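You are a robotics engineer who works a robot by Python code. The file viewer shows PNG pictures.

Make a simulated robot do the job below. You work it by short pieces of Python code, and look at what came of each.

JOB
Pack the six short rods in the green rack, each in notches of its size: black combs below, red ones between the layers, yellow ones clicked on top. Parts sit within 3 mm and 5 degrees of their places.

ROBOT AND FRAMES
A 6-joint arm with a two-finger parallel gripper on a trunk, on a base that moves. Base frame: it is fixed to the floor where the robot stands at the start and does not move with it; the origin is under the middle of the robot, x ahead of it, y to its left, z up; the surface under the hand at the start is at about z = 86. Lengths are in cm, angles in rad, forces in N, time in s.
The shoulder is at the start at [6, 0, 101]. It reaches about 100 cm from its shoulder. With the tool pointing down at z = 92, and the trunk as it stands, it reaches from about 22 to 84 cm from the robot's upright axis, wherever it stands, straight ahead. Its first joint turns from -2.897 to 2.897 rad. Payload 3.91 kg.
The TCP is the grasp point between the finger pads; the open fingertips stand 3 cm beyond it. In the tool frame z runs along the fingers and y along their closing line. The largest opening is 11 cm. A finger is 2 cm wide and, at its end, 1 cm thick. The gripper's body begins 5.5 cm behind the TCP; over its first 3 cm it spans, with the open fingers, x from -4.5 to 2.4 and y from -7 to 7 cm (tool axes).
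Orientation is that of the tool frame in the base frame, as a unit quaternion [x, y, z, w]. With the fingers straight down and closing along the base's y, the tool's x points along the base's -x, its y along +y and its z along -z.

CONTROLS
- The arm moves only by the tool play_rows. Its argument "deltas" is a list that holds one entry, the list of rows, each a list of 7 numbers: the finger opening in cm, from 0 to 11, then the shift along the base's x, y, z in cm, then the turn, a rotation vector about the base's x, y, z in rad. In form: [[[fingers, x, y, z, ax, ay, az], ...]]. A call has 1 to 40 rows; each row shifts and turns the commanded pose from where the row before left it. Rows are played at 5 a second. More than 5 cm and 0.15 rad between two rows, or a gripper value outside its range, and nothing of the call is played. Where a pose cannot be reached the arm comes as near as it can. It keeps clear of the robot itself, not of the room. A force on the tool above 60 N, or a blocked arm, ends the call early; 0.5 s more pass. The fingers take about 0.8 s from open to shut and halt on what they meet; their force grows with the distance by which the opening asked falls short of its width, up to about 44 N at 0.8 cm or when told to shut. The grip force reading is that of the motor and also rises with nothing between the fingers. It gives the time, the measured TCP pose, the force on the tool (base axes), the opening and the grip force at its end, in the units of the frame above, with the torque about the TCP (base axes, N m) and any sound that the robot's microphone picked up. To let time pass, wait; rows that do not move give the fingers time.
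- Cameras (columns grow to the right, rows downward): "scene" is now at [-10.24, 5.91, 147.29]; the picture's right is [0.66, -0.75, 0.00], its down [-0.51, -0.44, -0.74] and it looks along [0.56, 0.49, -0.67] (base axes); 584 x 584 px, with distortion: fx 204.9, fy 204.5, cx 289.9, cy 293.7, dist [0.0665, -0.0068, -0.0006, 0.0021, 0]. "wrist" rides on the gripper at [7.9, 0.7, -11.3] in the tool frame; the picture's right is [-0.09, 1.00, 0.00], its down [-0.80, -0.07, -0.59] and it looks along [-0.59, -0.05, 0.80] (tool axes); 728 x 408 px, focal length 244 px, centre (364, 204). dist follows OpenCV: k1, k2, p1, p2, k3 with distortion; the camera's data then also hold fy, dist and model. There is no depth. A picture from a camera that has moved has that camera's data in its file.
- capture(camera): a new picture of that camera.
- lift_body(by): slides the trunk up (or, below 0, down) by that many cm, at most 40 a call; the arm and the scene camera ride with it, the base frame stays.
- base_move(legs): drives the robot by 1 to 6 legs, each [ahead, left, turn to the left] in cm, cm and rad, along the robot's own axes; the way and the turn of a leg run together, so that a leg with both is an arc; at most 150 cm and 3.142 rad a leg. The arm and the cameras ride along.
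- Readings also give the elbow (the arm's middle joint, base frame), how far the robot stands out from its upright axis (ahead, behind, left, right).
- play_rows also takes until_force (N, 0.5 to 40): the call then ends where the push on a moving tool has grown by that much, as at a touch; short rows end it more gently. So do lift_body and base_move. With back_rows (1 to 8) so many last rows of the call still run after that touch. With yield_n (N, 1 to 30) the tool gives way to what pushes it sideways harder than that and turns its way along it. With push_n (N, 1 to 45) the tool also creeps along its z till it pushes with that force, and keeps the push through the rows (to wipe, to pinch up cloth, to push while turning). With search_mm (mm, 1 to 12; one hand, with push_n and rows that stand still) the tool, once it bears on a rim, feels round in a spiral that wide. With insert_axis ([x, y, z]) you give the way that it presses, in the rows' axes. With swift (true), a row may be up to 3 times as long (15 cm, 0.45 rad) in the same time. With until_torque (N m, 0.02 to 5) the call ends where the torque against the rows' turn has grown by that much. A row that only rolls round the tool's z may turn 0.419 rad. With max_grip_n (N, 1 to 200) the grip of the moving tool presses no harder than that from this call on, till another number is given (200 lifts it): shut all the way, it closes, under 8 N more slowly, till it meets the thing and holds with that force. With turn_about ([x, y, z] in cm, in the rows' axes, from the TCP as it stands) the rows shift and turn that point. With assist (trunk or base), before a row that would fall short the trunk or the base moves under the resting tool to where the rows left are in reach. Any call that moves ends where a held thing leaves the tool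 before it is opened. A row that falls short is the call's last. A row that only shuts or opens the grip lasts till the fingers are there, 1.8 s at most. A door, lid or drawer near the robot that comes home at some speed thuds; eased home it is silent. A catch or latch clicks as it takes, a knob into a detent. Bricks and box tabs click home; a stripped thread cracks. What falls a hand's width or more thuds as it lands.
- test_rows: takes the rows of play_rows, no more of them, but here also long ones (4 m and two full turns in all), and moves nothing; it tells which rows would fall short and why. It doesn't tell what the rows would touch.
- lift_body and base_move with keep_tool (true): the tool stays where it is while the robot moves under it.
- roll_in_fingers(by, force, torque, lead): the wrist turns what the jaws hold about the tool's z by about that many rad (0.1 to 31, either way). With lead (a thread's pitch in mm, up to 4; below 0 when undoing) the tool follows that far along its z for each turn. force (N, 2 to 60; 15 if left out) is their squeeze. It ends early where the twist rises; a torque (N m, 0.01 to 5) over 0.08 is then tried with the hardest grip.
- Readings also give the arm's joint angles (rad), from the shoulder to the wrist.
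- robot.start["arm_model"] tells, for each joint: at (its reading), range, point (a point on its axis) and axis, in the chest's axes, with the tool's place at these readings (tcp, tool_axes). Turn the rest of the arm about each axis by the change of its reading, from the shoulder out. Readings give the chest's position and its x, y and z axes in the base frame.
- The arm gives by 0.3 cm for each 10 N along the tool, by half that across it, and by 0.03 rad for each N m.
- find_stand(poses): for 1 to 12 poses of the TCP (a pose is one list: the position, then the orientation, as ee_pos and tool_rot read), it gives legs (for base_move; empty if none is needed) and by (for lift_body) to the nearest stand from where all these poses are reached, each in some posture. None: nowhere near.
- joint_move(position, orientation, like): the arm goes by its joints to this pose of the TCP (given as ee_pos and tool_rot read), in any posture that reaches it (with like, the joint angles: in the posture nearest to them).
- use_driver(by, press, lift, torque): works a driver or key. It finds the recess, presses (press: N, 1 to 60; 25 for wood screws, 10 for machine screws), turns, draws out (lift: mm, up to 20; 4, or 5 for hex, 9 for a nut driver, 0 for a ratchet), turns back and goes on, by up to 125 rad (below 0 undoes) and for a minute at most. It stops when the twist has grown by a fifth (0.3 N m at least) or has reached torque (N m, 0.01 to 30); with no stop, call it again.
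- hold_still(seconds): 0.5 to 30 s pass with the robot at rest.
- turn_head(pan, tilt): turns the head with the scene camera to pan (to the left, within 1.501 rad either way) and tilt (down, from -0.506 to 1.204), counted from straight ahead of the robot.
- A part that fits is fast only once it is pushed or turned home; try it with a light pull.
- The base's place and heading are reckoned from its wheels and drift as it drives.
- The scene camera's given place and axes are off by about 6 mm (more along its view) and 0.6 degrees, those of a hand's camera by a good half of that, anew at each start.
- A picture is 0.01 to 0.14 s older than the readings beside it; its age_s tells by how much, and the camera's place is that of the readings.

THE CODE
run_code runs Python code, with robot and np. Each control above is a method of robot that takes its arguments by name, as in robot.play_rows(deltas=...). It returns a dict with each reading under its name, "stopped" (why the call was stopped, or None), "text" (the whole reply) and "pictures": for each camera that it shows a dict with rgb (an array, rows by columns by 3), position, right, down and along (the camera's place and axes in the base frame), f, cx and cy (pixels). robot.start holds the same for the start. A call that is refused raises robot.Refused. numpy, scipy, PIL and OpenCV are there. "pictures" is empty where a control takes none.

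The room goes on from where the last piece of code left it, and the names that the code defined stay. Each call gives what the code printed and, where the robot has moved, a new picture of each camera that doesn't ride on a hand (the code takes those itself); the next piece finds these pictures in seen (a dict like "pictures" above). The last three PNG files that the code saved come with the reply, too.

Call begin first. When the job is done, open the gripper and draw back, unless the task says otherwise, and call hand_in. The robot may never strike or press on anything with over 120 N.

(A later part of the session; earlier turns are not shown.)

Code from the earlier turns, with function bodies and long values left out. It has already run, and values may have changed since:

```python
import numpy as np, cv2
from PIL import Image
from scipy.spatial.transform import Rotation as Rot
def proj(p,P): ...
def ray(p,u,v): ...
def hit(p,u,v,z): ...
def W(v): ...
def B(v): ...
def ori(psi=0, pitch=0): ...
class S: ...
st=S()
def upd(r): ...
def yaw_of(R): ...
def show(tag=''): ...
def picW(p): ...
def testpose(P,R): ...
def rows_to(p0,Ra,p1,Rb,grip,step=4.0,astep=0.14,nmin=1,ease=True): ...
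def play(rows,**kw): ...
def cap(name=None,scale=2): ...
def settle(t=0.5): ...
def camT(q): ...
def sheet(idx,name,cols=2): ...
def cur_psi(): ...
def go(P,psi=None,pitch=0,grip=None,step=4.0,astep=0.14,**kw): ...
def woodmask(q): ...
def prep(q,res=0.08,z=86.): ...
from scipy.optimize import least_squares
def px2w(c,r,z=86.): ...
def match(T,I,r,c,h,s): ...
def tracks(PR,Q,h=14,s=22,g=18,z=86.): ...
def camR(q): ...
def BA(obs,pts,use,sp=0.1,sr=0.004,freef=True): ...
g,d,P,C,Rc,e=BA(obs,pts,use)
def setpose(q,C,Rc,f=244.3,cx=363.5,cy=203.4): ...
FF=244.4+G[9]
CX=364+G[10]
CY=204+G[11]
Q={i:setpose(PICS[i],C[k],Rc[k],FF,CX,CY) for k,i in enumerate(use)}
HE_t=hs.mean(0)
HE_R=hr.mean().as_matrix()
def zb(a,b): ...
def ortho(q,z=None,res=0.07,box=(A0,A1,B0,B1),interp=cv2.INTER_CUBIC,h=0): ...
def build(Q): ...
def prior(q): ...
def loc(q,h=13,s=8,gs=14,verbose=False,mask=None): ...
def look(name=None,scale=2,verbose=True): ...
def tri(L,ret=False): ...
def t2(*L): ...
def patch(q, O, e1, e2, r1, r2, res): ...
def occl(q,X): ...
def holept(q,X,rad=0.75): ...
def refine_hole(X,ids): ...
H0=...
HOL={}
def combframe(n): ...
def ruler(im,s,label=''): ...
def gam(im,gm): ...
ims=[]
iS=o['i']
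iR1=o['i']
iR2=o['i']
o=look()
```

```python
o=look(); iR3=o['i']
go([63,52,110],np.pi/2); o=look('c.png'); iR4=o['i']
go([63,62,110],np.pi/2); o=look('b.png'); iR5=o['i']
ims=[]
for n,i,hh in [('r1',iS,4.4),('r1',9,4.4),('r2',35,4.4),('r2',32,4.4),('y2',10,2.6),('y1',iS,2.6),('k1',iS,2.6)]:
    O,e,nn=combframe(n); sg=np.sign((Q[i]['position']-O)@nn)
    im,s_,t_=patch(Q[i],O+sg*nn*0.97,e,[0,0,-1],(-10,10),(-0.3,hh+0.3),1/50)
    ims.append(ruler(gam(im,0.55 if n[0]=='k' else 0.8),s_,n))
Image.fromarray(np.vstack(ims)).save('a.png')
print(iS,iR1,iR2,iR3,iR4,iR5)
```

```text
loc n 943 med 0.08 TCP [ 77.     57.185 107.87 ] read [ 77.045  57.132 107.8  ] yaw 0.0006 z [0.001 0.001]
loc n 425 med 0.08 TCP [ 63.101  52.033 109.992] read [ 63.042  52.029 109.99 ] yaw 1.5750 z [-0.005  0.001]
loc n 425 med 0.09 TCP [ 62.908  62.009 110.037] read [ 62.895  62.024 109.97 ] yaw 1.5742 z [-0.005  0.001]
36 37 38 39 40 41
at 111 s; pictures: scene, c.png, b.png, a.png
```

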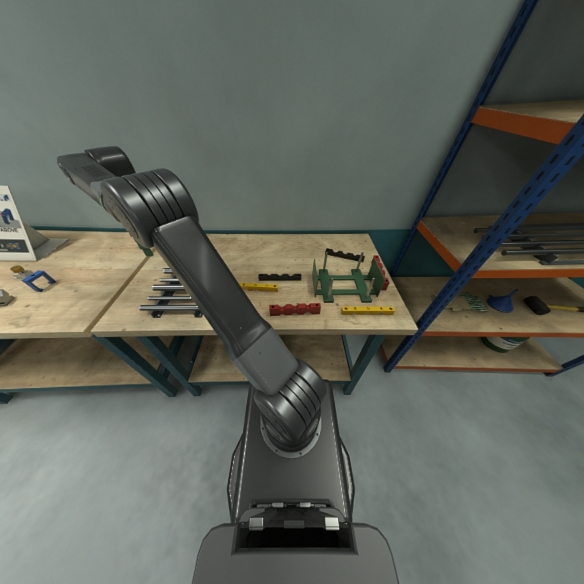

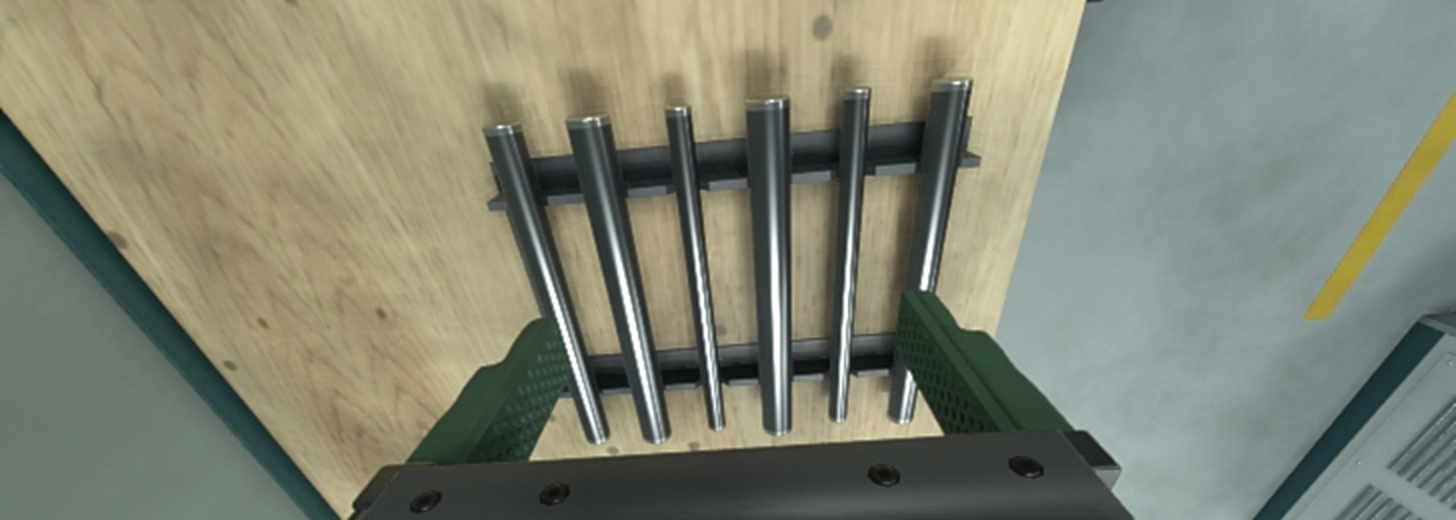

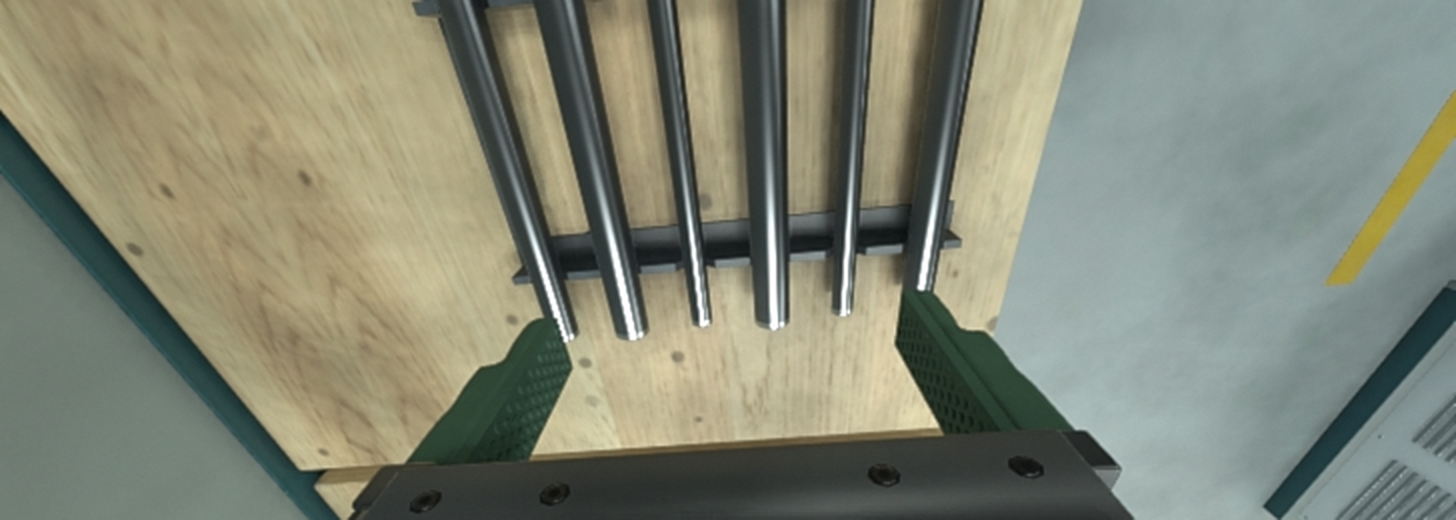

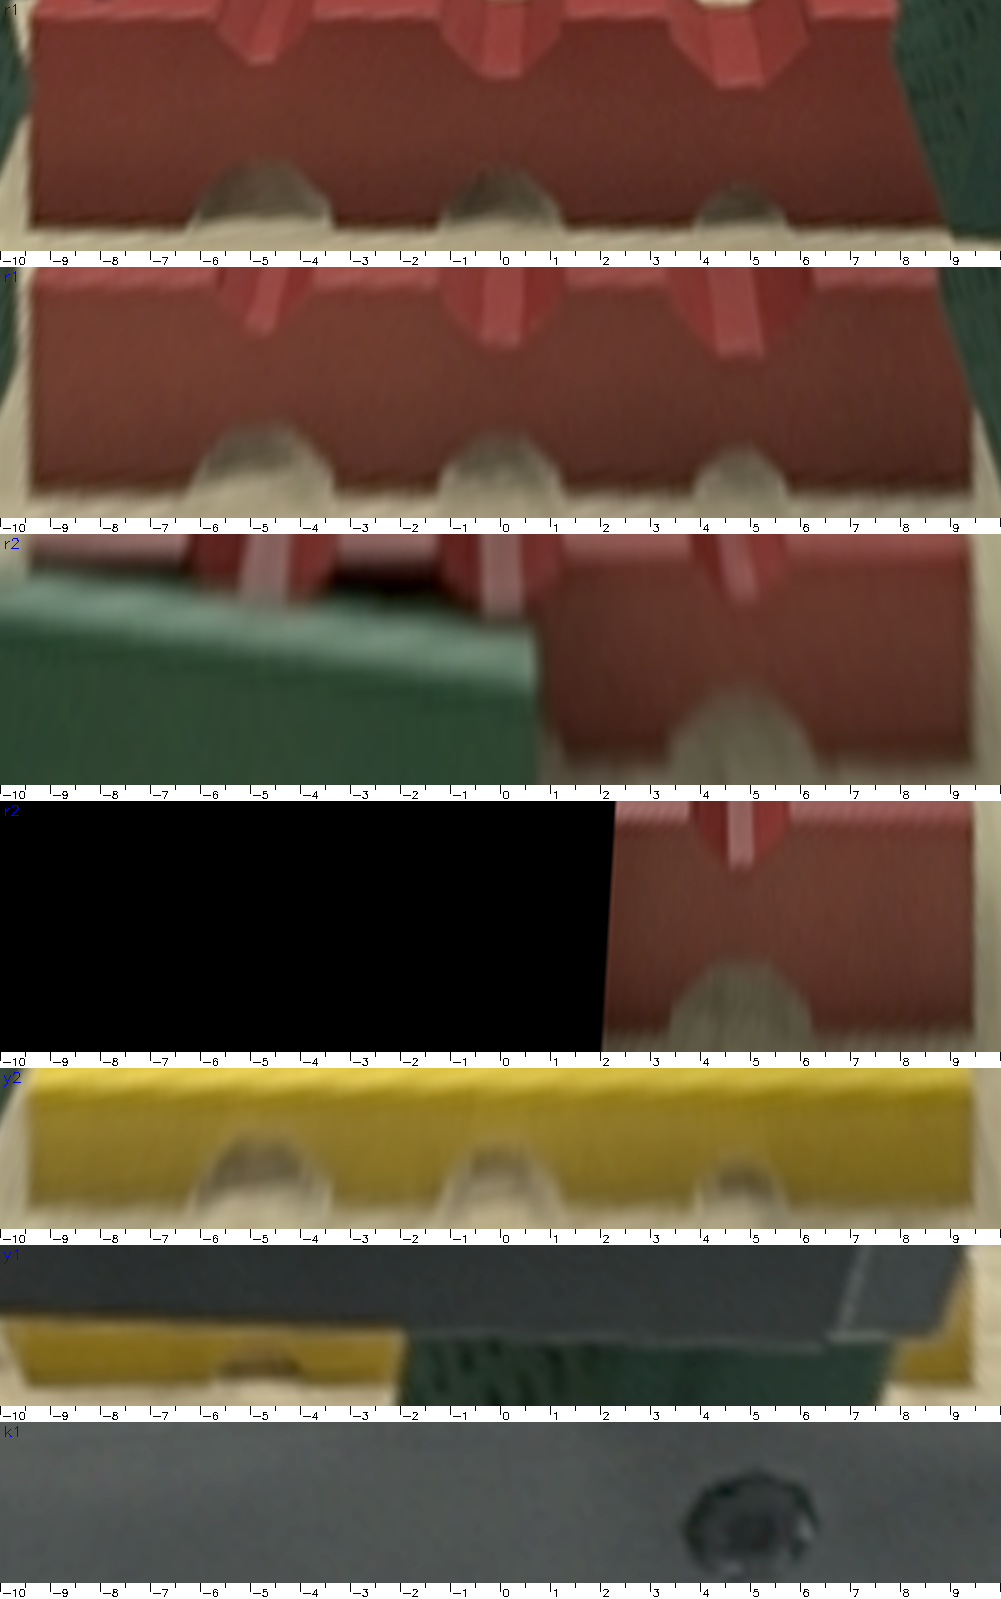

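```python
from scipy.ndimage import map_coordinates
rod0=[t2((37,541,174),(7,1293,36))[0],t2((37,571,259),(7,1224,163))[0],t2((37,586,336),(7,1187,268))[0],t2((37,608,392),(7,1141,343))[0],t2((2,607,302),(7,1117,415))[0],t2((2,621,353),(1,1081,304))[0]]
print(np.array(rod0))
def woodness(q):
    im=q['rgb'].astype(float); return im[...,0]-im[...,2]*0.6
def rod_edges(q,A,Bp,r,stations):
    out=[]; ax=(Bp-A)/np.linalg.norm(Bp-A); im=q['rgb'].astype(float).mean(2)
    for sN in stations:
        X=A+ax*sN; v=X-q['position']; v-=ax*(v@ax); nrm=np.cross(ax,v); nrm/=np.linalg.norm(nrm)
        for sg in(-1,1):
            ts=np.arange(r-0.45,r+0.45,0.01); uv=proj(q,X+sg*nrm*ts[:,None])
            if uv[:,0].min()<3 or uv[:,0].max()>724 or uv[:,1].min()<2 or uv[:,1].max()>212: continue
            c=q['rgb'][int(uv[-1,1]+.5),int(uv[-1,0]+.5)].astype(float); c0=q['rgb'][int(uv[0,1]+.5),int(uv[0,0]+.5)].astype(float)
            if c[0]-c[2]<18 or c0[0]-c0[2]>8 or c0[1]-c0[2]>6: continue
            pr=map_coordinates(im,[uv[:,1],uv[:,0]],order=3,prefilter=True) if 0 else cv2.remap(im.astype(np.float32),uv[None,:,0].astype(np.float32),uv[None,:,1].astype(np.float32),cv2.INTER_CUBIC)[0]
            gr=np.convolve(np.gradient(pr),np.ones(7)/7,'same'); k=np.argmax(gr[5:-5])+5
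            if gr[k]>1: out.append((q['position'],ray(q,*uv[k])))
    return out
def fit_rod(A,Bp,r,ids,stations):
    A=np.array(A,float);Bp=np.array(Bp,float)
    for it in range(4):
        E=sum([rod_edges(Q[i],A,Bp,r,stations) for i in ids],[])
        O=np.array([e[0] for e in E]);D=np.array([e[1] for e in E])
        def f(x):
            a=A+[x[0],0,x[1]];b=Bp+[x[2],0,x[3]]; n=np.cross(D,b-a); n/=np.linalg.norm(n,axis=1,keepdims=True)
            return (np.abs(((O-a)*n).sum(1))-x[4])/0.03
        so=least_squares(f,[0,0,0,0,r],loss='cauchy'); x=so.x
        A=A+[x[0],0,x[1]];Bp=Bp+[x[2],0,x[3]];r=x[4]
    return A,Bp,r,len(E),np.median(np.abs(so.fun))*0.03
RODS=[]
for X,r0 in zip(rod0,[1.1,0.8,1.3,0.8,1.3,1.1]):
    res=fit_rod(X,X+[0,24,0],r0,[2,37,38,39,40,41],np.r_[0.8,1.4,np.arange(7,18,1.),22.5,23.2]); RODS.append(res); print(res)
ims=[]
for k,i in enumerate([37,37,38,38,39,39]):
    A,Bp,r,_,_=RODS[k]; e=(Bp-A)/np.linalg.norm(Bp-A); O=A+e*(58-A[1])
    v=O-Q[i]['position']; v-=e*(v@e); nrm=np.cross(e,v); nrm/=np.linalg.norm(nrm)
    im,s_,t_=patch(Q[i],O,e,nrm,(-14,14),(-1.7,1.7),1/50); ims.append(ruler(im,s_,str(k)))
Image.fromarray(np.vstack(ims)).save('a.png')
```

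```text
[[49.936 46.818 88.75 ]
 [55.127 46.982 88.145]
 [60.272 46.867 89.043]
 [65.527 47.051 88.241]
 [70.744 47.083 88.968]
 [75.877 47.113 88.648]]
(array([49.957, 46.818, 88.571]), array([49.839, 70.818, 88.65 ]), np.float64(1.0690331095565708), 53, np.float64(0.008680933892388998))
(array([55.161, 46.982, 88.168]), array([55.029, 70.982, 88.225]), np.float64(0.7657934158041867), 90, np.float64(0.010016593420694941))
(array([60.372, 46.867, 88.833]), array([60.242, 70.867, 88.873]), np.float64(1.264426451401068), 126, np.float64(0.010197683923367729))
(array([65.578, 47.051, 88.136]), array([65.435, 71.051, 88.179]), np.float64(0.7653046987899843), 130, np.float64(0.011654899298130905))
(array([70.763, 47.083, 88.881]), array([70.635, 71.083, 88.895]), np.float64(1.2624874840114615), 125, np.float64(0.010116890813837598))
(array([75.95 , 47.113, 88.631]), array([75.835, 71.113, 88.603]), np.float64(1.061006171291987), 111, np.float64(0.011237313819146832))
at 111 s; pictures: a.png
```

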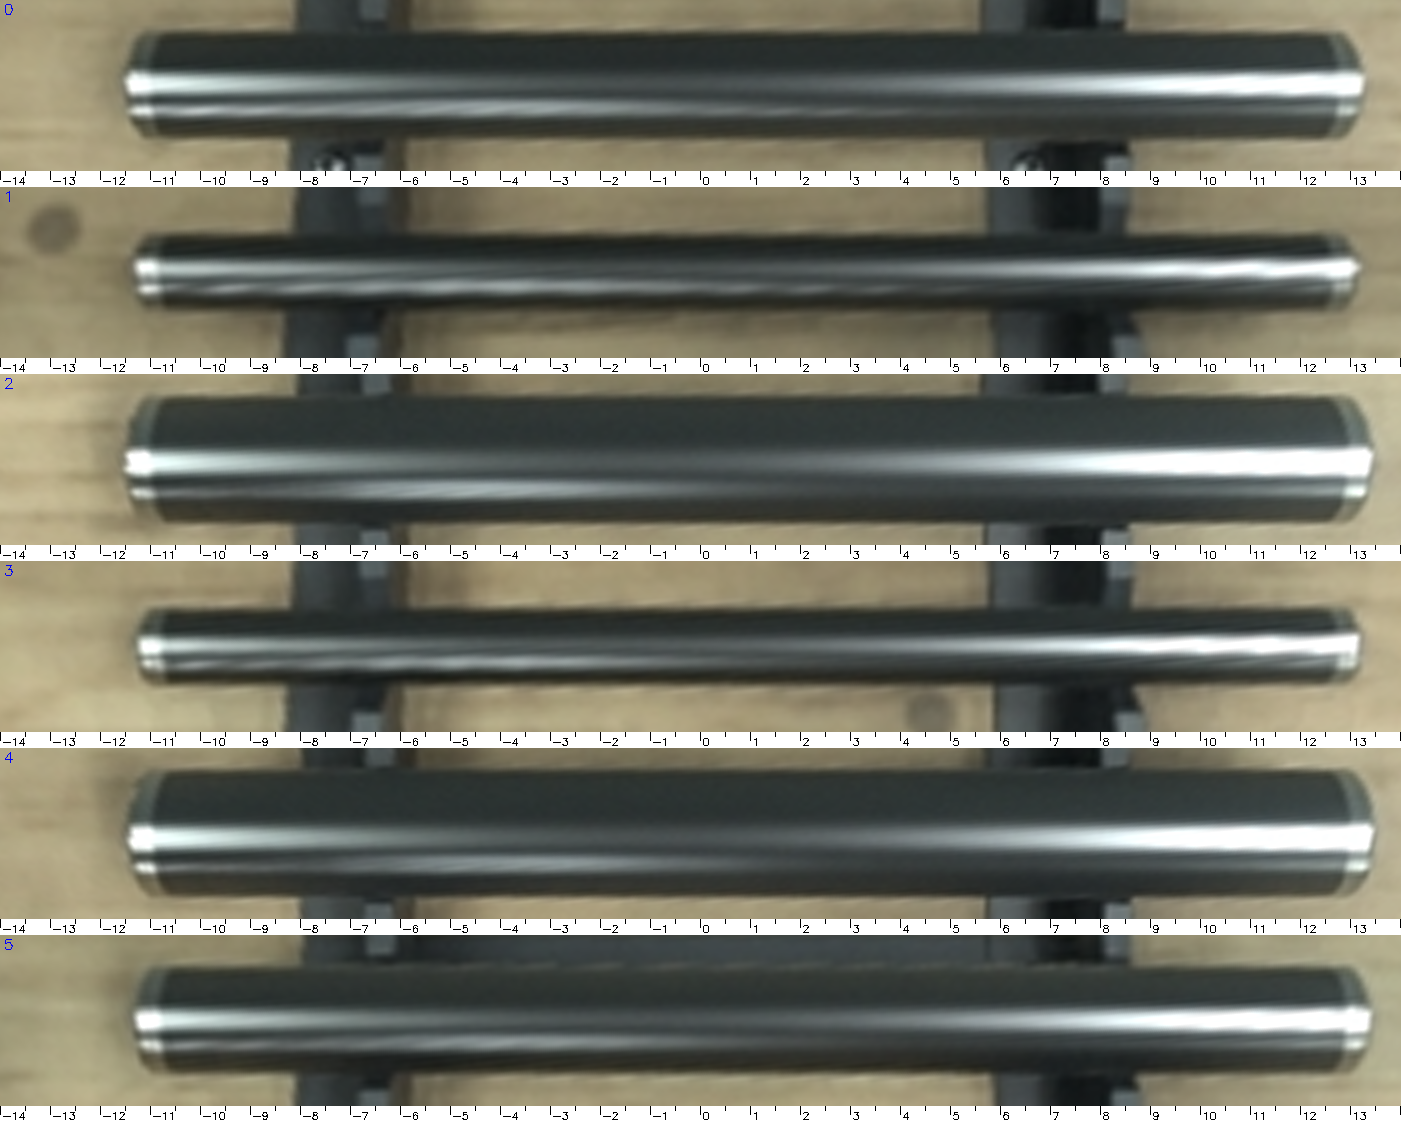

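```python
go([68,24,104],np.pi/2)
def grip(w,n=1,**kw):
    st.grip=w; return play([[float(w),0,0,0,0,0,0]]*n,**kw)
def toolcam(q):
    return setpose(q,HE_t,HE_R,FF,CX,CY)
ims=[]
for w in [4.0,2.0,0.3]:
    grip(w); o=look(); show(); tc=toolcam(o); wv=st.r['grip_width']
    im=cv2.resize(o['rgb'][130:250,280:450],None,fx=5,fy=5,interpolation=cv2.INTER_CUBIC); im=gam(im,0.7)
    for sg in(-1,1):
        for X in [(1,sg*wv/2,3),(1,sg*(wv/2+1),3),(-1,sg*wv/2,3),(1,sg*wv/2,0),(1,sg*wv/2,-2)]:
            u,v=proj(tc,np.array(X,float)); cv2.circle(im,(int((u-280+.5)*5),int((v-130+.5)*5)),2,(255,0,0),-1)
    ims.append(im)
Image.fromarray(np.vstack(ims)).save('a.png')
```

```text
loc n 690 med 0.07 TCP [ 68.184  23.994 103.913] read [ 68.152  23.888 103.95 ] yaw 1.5649 z [ 0.001 -0.   ]
 t 115.7 p [ 68.152  23.888 103.95 ] yaw 1.563 z [ 0.001 -0.002 -1.   ] F [-0.432  0.627  0.   ] T [-0.038 -0.023  0.   ] w 3.95 0.2 stop None
loc n 704 med 0.07 TCP [ 68.192  23.967 103.866] read [ 68.042  23.921 103.75 ] yaw 1.5650 z [-0. -0.]
 t 117.0 p [ 68.042  23.921 103.75 ] yaw 1.563 z [ 0.001 -0.002 -1.   ] F [ 0.317 -0.436 -0.1  ] T [0.014 0.003 0.02 ] w 1.97 0.0 stop None
loc n 715 med 0.07 TCP [ 68.198  24.027 103.896] read [ 68.044  23.979 103.78 ] yaw 1.5647 z [ 0.004 -0.001]
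 t 118.3 p [ 68.044  23.979 103.78 ] yaw 1.565 z [ 0.005 -0.002 -1.   ] F [0.52  0.263 0.9  ] T [-0.014 -0.003 -0.01 ] w 0.39 0.1 stop None
at 118 s; pictures: scene, a.png
```

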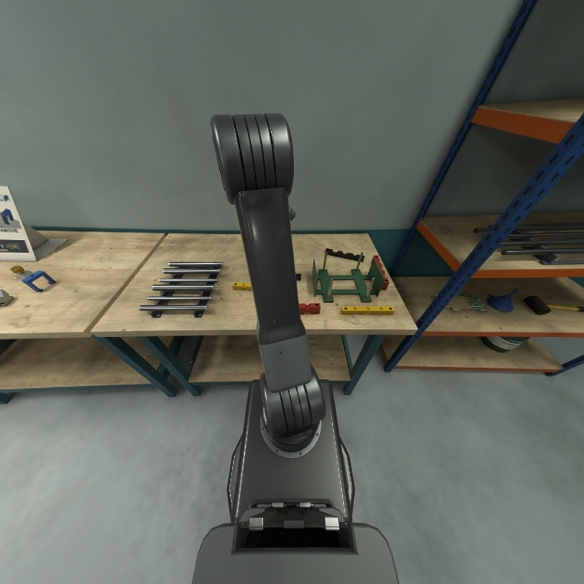

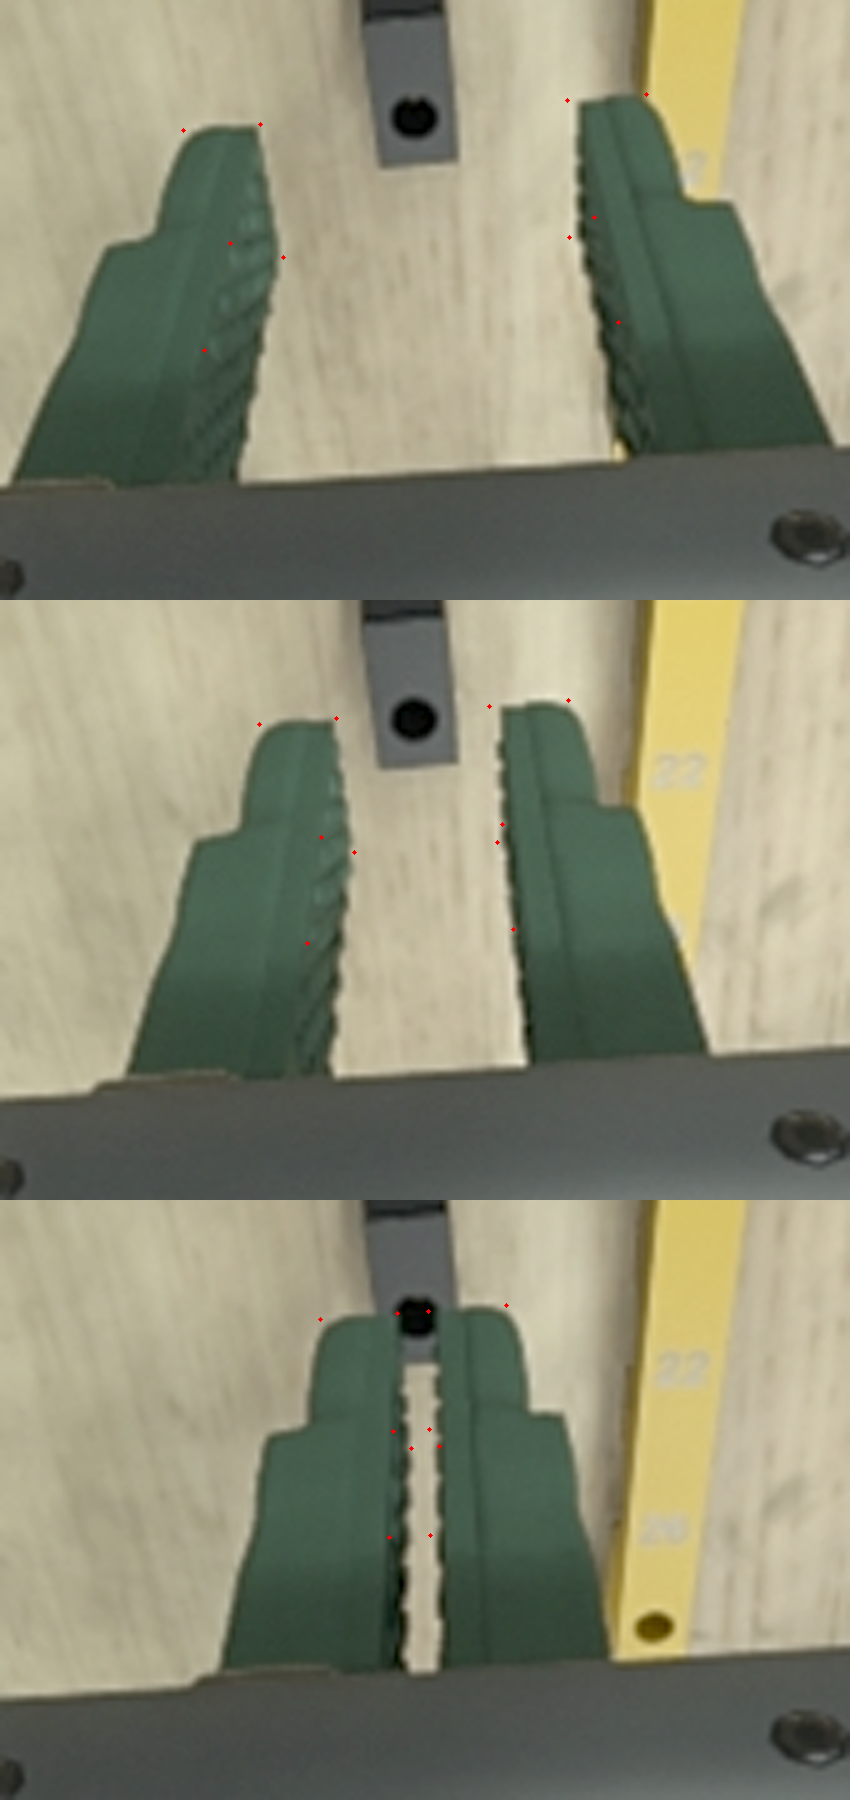

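```python
HE_t=HE_t+[0,-0.06,0]
POST=np.array([[56.588,-14.441,97.25],[73.015,-14.294,97.25],[56.496,0.654,97.25],[72.874,0.752,97.25]])
ims=[]
for k,ids in enumerate([[1,7,35,12],[1,30,33,31],[7,1,23,28],[1,30,33,22]]):
    for i in ids:
        v=POST[k]-Q[i]['position']; v[2]=0; v/=np.linalg.norm(v); e=np.cross(v,[0,0,1])
        im,s_,t_=patch(Q[i],POST[k],e,[0,0,-1],(-1,1),(-1.2,12),1/45)
        im=gam(im,0.7); im[::3,45]=[255,0,0]; im[54,::3]=[255,0,0]; ims.append(im)
Image.fromarray(np.hstack(ims)).save('a.png')
ims=[]
for k in range(4):
    row=[]
    c=sorted([i for i in Q if not occl(Q[i],POST[k])],key=lambda i:np.linalg.norm(Q[i]['position']-POST[k]))[:8]
    for i in c:
        im,s_,t_=patch(Q[i],POST[k],[0,1,0],[1,0,0],(-0.8,0.8),(-0.8,0.8),1/100); im[::3,80]=[255,0,0]; im[80,::3]=[255,0,0]; cv2.putText(im,str(i),(2,12),0,0.4,(0,0,255)); row.append(im)
    ims.append(np.hstack(row))
Image.fromarray(np.vstack(ims)).save('b.png')
ims=[]
for i in [0,11,34,23]:
    im,s_,t_=patch(Q[i],[64.74,-6.83,95.1],[-0.0076,1,0],[1,0.0076,0],(-14,14),(-2,2),1/50); ims.append(ruler(gam(im,0.7),s_,str(i)))
Image.fromarray(np.vstack(ims)).save('c.png')
```

```text
at 118 s; pictures: a.png, b.png, c.png
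```

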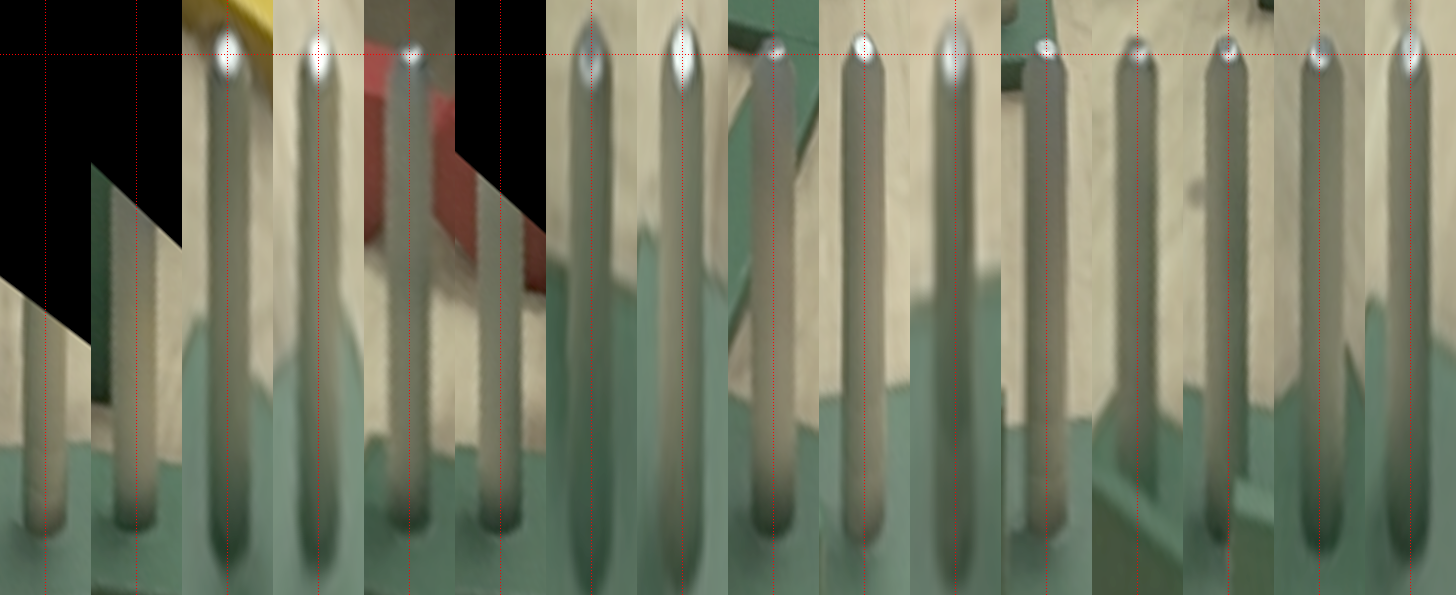

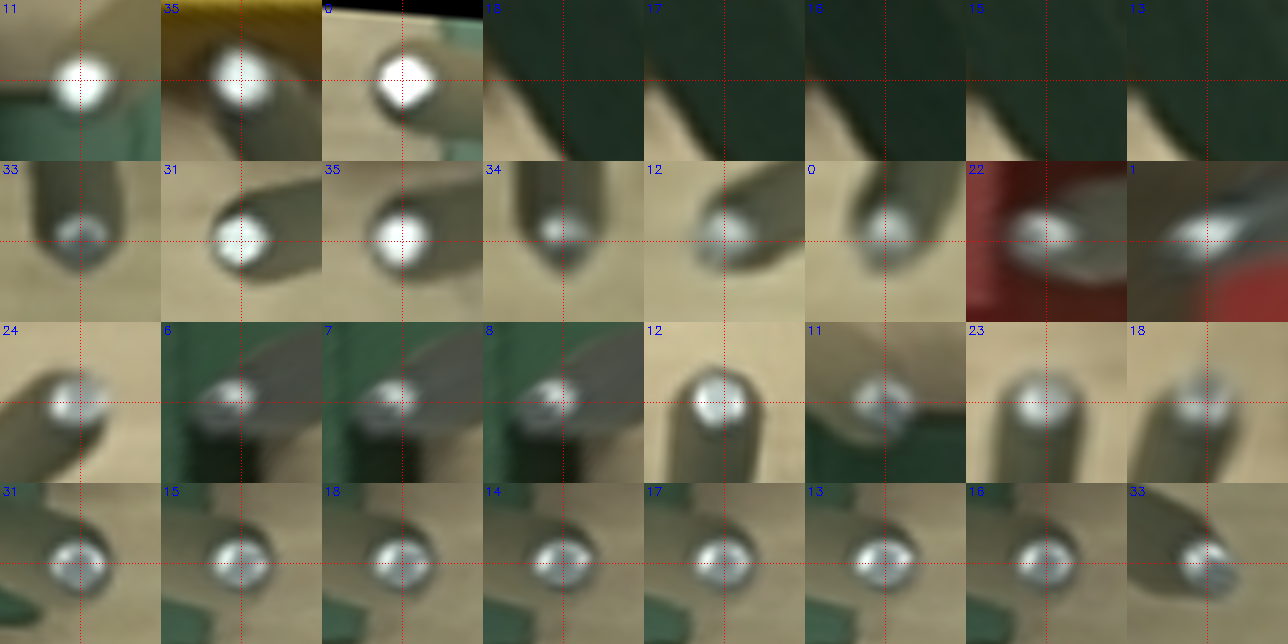

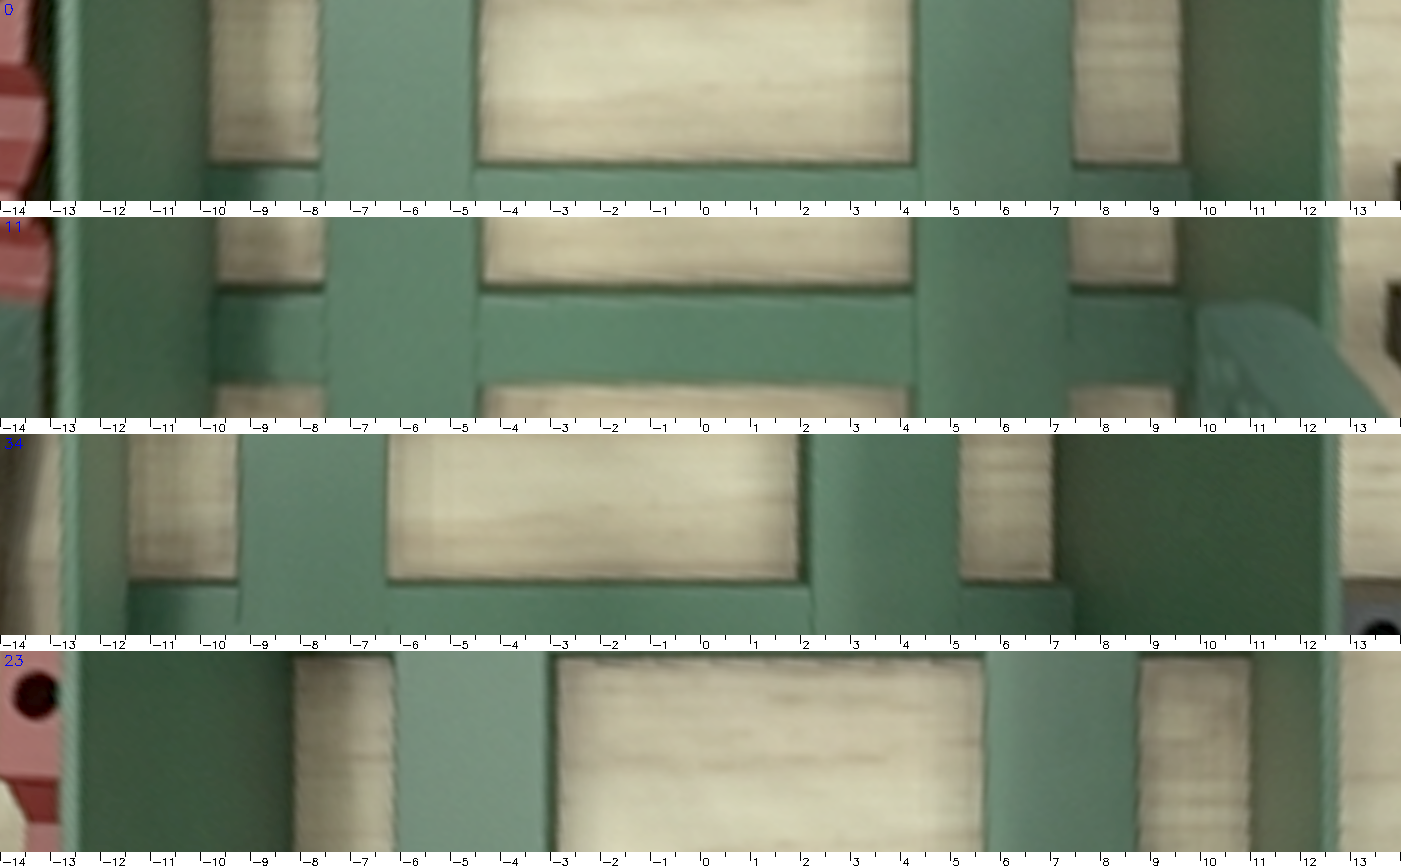

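```python
RC=np.array([64.74,-6.83]); RY=0.008
ea=np.array([np.cos(RY),np.sin(RY),0]); eb=np.array([-np.sin(RY),np.cos(RY),0])
def rackpt(u,v,z): return np.r_[RC,z]+u*ea+v*eb
def nudge(d,rv=(0,0,0),n=None,**kw):
    d=np.array(d,float); rv=np.array(rv,float)
    if n is None: n=int(max(1,np.ceil(np.linalg.norm(d)/1.5),np.ceil(np.linalg.norm(rv)/0.1)))
    return play([[float(st.grip),*map(float,B(d/n)),*map(float,B(rv/n))]]*n,**kw)
def err(P,R,o=None):
    o=o or st.o
    return np.array(P)-o['TP'], Rot.from_matrix(R@o['TR'].T).as_rotvec()
def servo(P,R,tol=0.05,atol=0.003,it=5,gain=1.0,name=None):
    for k in range(it+1):
        o=look(name,verbose=False); d,rv=err(P,R)
        print(' servo n',o['n'],'d',d,'rv',rv*1000,'F',st.F)
        if (np.linalg.norm(d[:2])<tol and abs(d[2])<2.5*tol and np.abs(rv).max()<atol) or k==it: break
        nudge(d*gain,rv*gain)
    return o
def combgrasp(n,near,s):
    O,e,_=combframe(n); e=e if near==1 else -e
    return O+e*s, np.arctan2(-e[1],-e[0])
Pg,psi=combgrasp('k1',1,2.55); print(Pg,psi)
go([Pg[0],Pg[1],100],psi,grip=3.6)
go(Pg+[0,0,4.5],psi)
o=servo(Pg+[0,0,4.0],ori(psi),name='a.png')
```

```text
[68.822 23.183 88.382] -1.5615333241430478
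 servo n 341 d [-0.014 -0.096 -0.528] rv [-1.301 -5.303  0.23 ] F [ 0.32   0.508 -0.4  ]
 servo n 323 d [-0.077 -0.001  0.006] rv [-1.012  2.886  0.071] F [0.332 1.091 0.   ]
 servo n 324 d [-0.079 -0.002  0.005] rv [-1.     2.863  0.08 ] F [-0.937 -1.301  0.5  ]
 servo n 327 d [-0.089 -0.011 -0.05 ] rv [ 8.217 -6.873  0.039] F [ 0.169 -0.107 -0.8  ]
 servo n 328 d [-0.01   0.044  0.006] rv [-0.125  0.829  0.106] F [-0.053 -0.085  0.7  ]
at 129 s; pictures: scene, a.png
```

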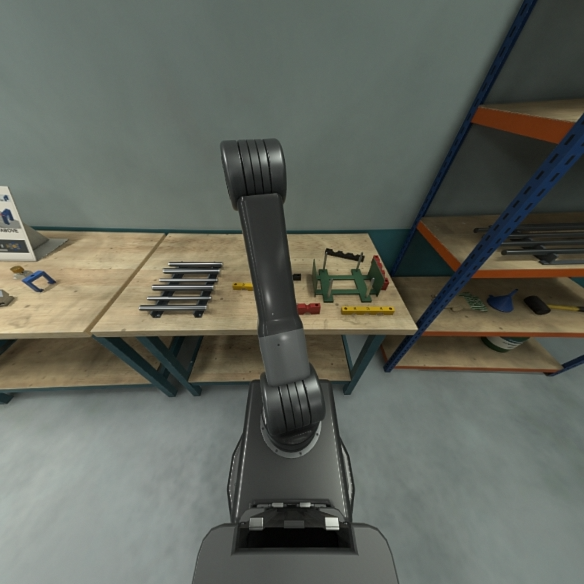

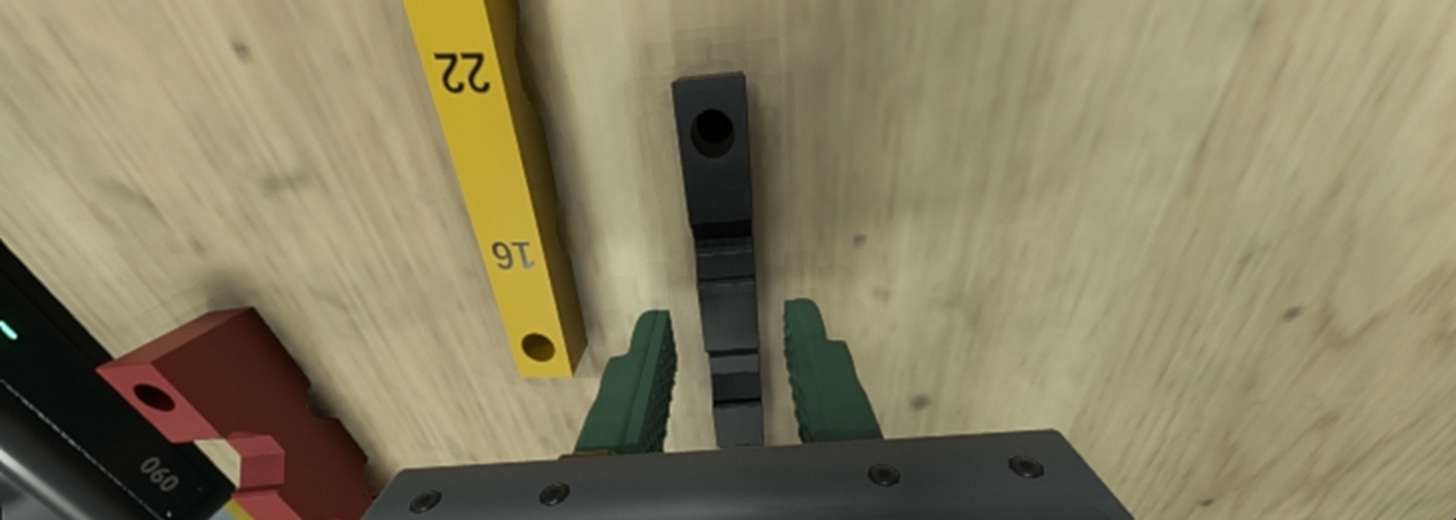

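```python
nudge([0,0,-2.5]); o=servo(Pg+[0,0,1.5],ori(psi),tol=0.08,atol=0.005,it=3)
grip(0.0); show(); o=look('a.png'); oPick=o
nudge([0,0,3]); o=look('b.png'); show()
def tool_hole(o,X0):
    # near hole of the held comb in the tool frame, top plane at X0[2]
    tc=toolcam(o); X=np.array(X0,float)
    for k in range(3):
        h=holept(tc,X)
        if h is None: return None
        X=h[0]
    return X,h[1]
Xh=oPick['TR'].T@(HOL['k1'][1]-oPick['TP']); print('expected',Xh,oPick['TR'].T@(HOL['k1'][0]-oPick['TP']))
print(tool_hole(oPick,Xh),tool_hole(o,Xh))
def heldview(o,zt,name='c.png',g_=0.55):
    im,s_,t_=patch(toolcam(o),[0,0,zt],[1,0,0],[0,1,0],(-5,9),(-2,2),1/100)
    im=gam(im,g_)
    for y in(100,200,300): im[y,::4]=[255,0,0]
    im=ruler(im,s_); 
    if name: Image.fromarray(im).save(name)
    return im
Image.fromarray(np.vstack([heldview(oPick,Xh[2],None),heldview(o,Xh[2],None)])).save('c.png')
```

```text
servo n 219 d [ 0.086 -0.103  0.075] rv [-0.241  0.716  0.163] F [-0.586 -0.931  0.5  ]
 servo n 230 d [-0.005 -0.038 -0.058] rv [-0.275  1.055  0.039] F [-0.583  0.013  0.2  ]
 t 132.1 p [68.718 23.023 89.86 ] yaw -1.561 z [ 0.002 -0.003 -1.   ] F [-0.818 -0.548  2.5  ] T [ 0.    0.   -0.04] w 1.89 43.7 stop None
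loc n 235 med 0.13 TCP [68.804 23.186 89.956] read [68.703 23.056 89.86 ] yaw -1.5616 z [-0. -0.]
loc n 352 med 0.11 TCP [68.888 23.261 93.012] read [68.827 23.084 92.93 ] yaw -1.5615 z [0.    0.001]
 t 134.0 p [68.827 23.084 92.93 ] yaw -1.561 z [ 0.001 -0.002 -1.   ] F [ 0.351  0.37  -1.3  ] T [ 0.034 -0.021  0.01 ] w 1.89 44.0 stop None
expected [5.653 0.018 1.569] [-10.757   0.019   1.581]
None None
at 134 s; pictures: scene, a.png, b.png, c.png
```

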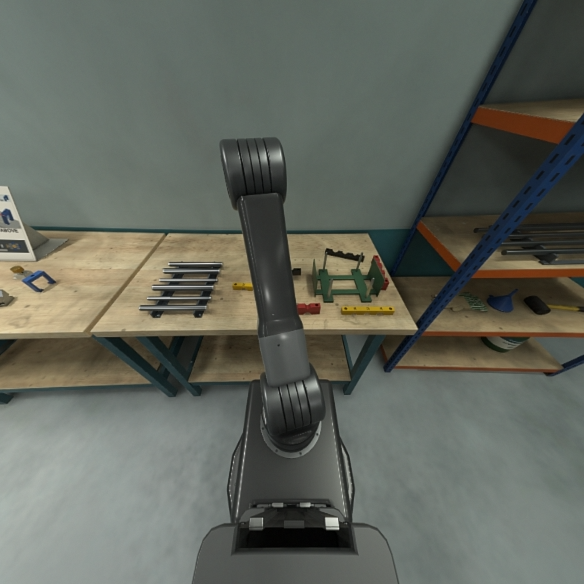

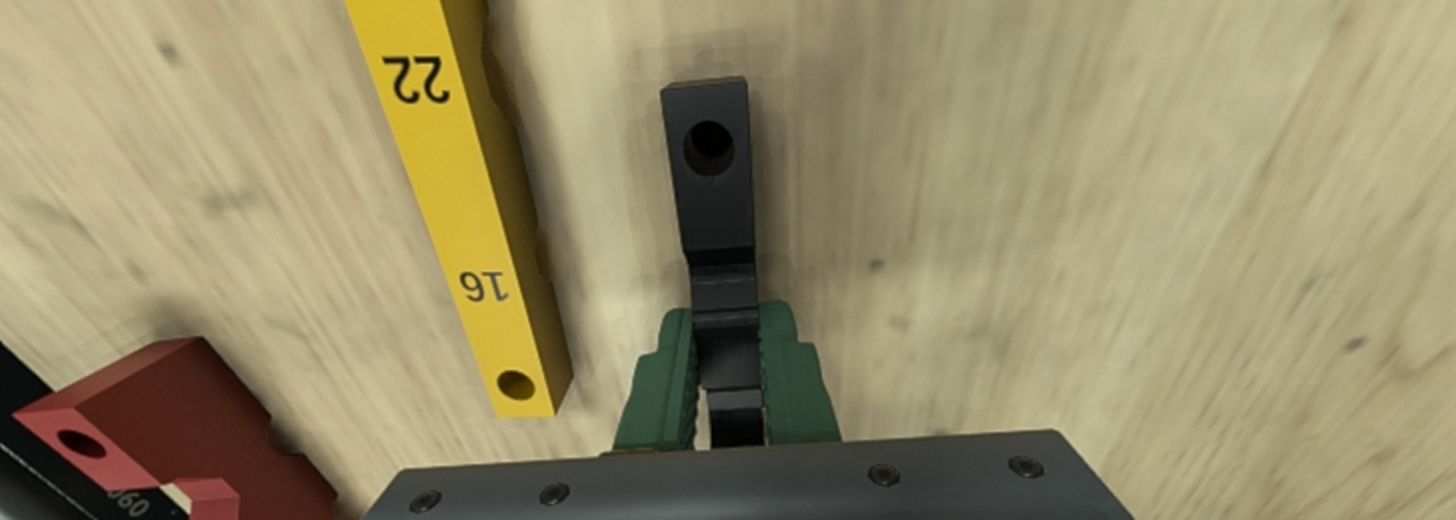

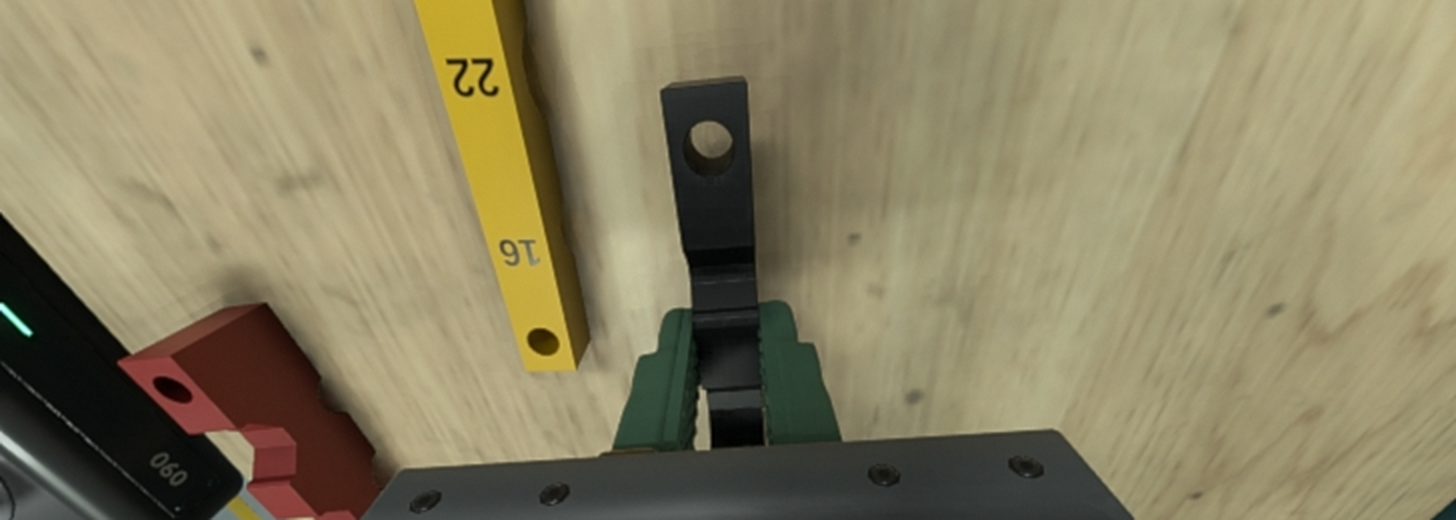

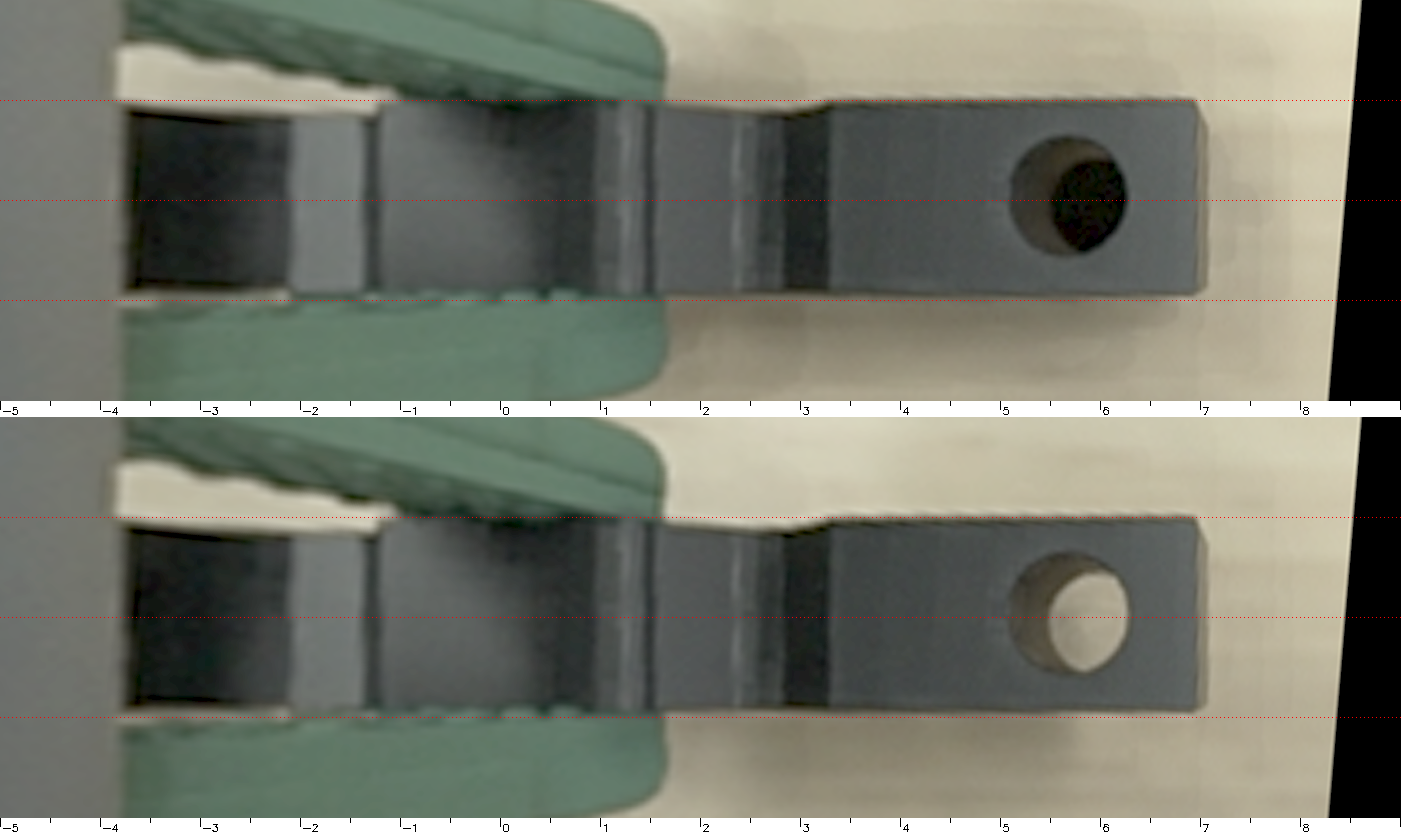

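```python
def comb_target(side,xh,yh,z):
    # side +1: left posts, -1: right posts ; xh,yh near hole in the tool frame
    near=rackpt(-8.2,side*7.53,z); R=ori(RY)
    P=near-R@np.array([xh,yh,0]); return P,R
go([st.p[0],st.p[1],105],cur_psi())
P,R=comb_target(1,5.68,-0.045,104.5); print(P)
go(P,RY,astep=0.12)
P,R=comb_target(1,5.68,-0.045,102.2)
o=look(); d,rv=err(P,R); nudge(d,rv)
o=servo(P,R,name='a.png'); heldview(o,1.57)
```

```text
STOPPED stopped in row 5: the held thing left the tool; the commanded pose is now the measured one
time: 135.5
ee_pos: [45.81, 56.26, 103.91]
tool_rot: [0.479, 0.878, 0.0, 0.002]
force: [-0.6, -0.3, 0.1]
ft_torque: [0.01, 0.01, -0.02]
grip_width: 0.0
grasp_force: 33.3
joint angles: [-0.255, 0.606, 0.0, 1.241, -0.002, 1.293, 1.82]
elbow: [18.45, 36.33, 139.28]
joints allow a turn about the tool's z of: [1.047, -4.712]
trunk travel left (down, up): [-42.5, 11.5]
robot x, y, heading: [-0.65, 17.95, 0.564]
stands out: [65.4, 28.0, 28.0, 28.0]
chest position: [-0.83, 18.28, 101.04]
chest axes: [[0.8445, 0.5356, -0.0013], [-0.5356, 0.8445, -0.0004], [0.0009, 0.001, 1.0]]
head pan, tilt: [0.0, 0.801]
stopped in row 5: the held thing left the tool; the commanded pose is now the measured one
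Traceback (most recent call last):
  File "code22", line 6, in <module>
    go([st.p[0],st.p[1],105],cur_psi())
    ~~^^^^^^^^^^^^^^^^^^^^^^^^^^^^^^^^^
  File "code8", line 18, in go
    print(r['text']); raise RuntimeError('fell short')
                      ^^^^^^^^^^^^^^^^^^^^^^^^^^^^^^^^
RuntimeError: fell short
at 135 s; pictures: scene
```

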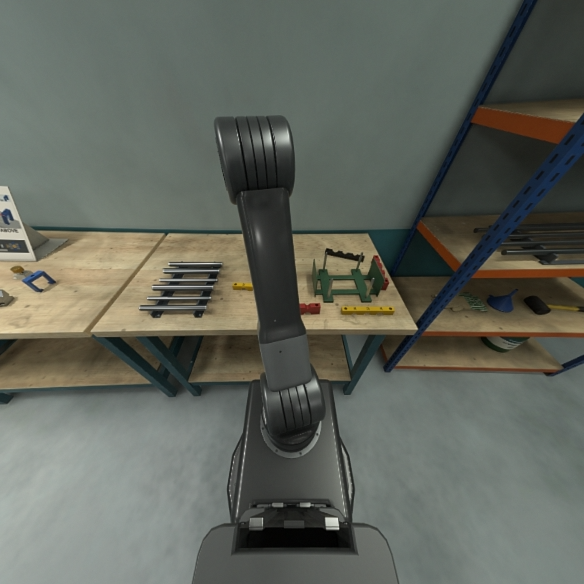

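```python
o=look('a.png'); show()
grip(8.0)
go([66,20,108],-np.pi/2); o=look('b.png')
go([66,20,108],0); o=look('c.png')
```

```text
loc n 671 med 0.07 TCP [ 68.875  23.355 103.998] read [ 68.752  23.19  103.9  ] yaw -1.5614 z [0. 0.]
 t 136.0 p [ 68.752  23.19  103.9  ] yaw -1.561 z [ 0.001 -0.002 -1.   ] F [-0.244 -0.201 -0.3  ] T [-0.022  0.002  0.01 ] w 0.0 34.1 stop None
loc n 609 med 0.07 TCP [ 66.118  19.969 108.041] read [ 65.996  19.809 107.95 ] yaw -1.5672 z [-0.     0.001]
loc n 690 med 0.08 TCP [ 66.021  20.16  108.054] read [ 65.924  20.126 108.01 ] yaw -0.0003 z [-0.005  0.002]
at 142 s; pictures: scene, a.png, b.png, c.png
```

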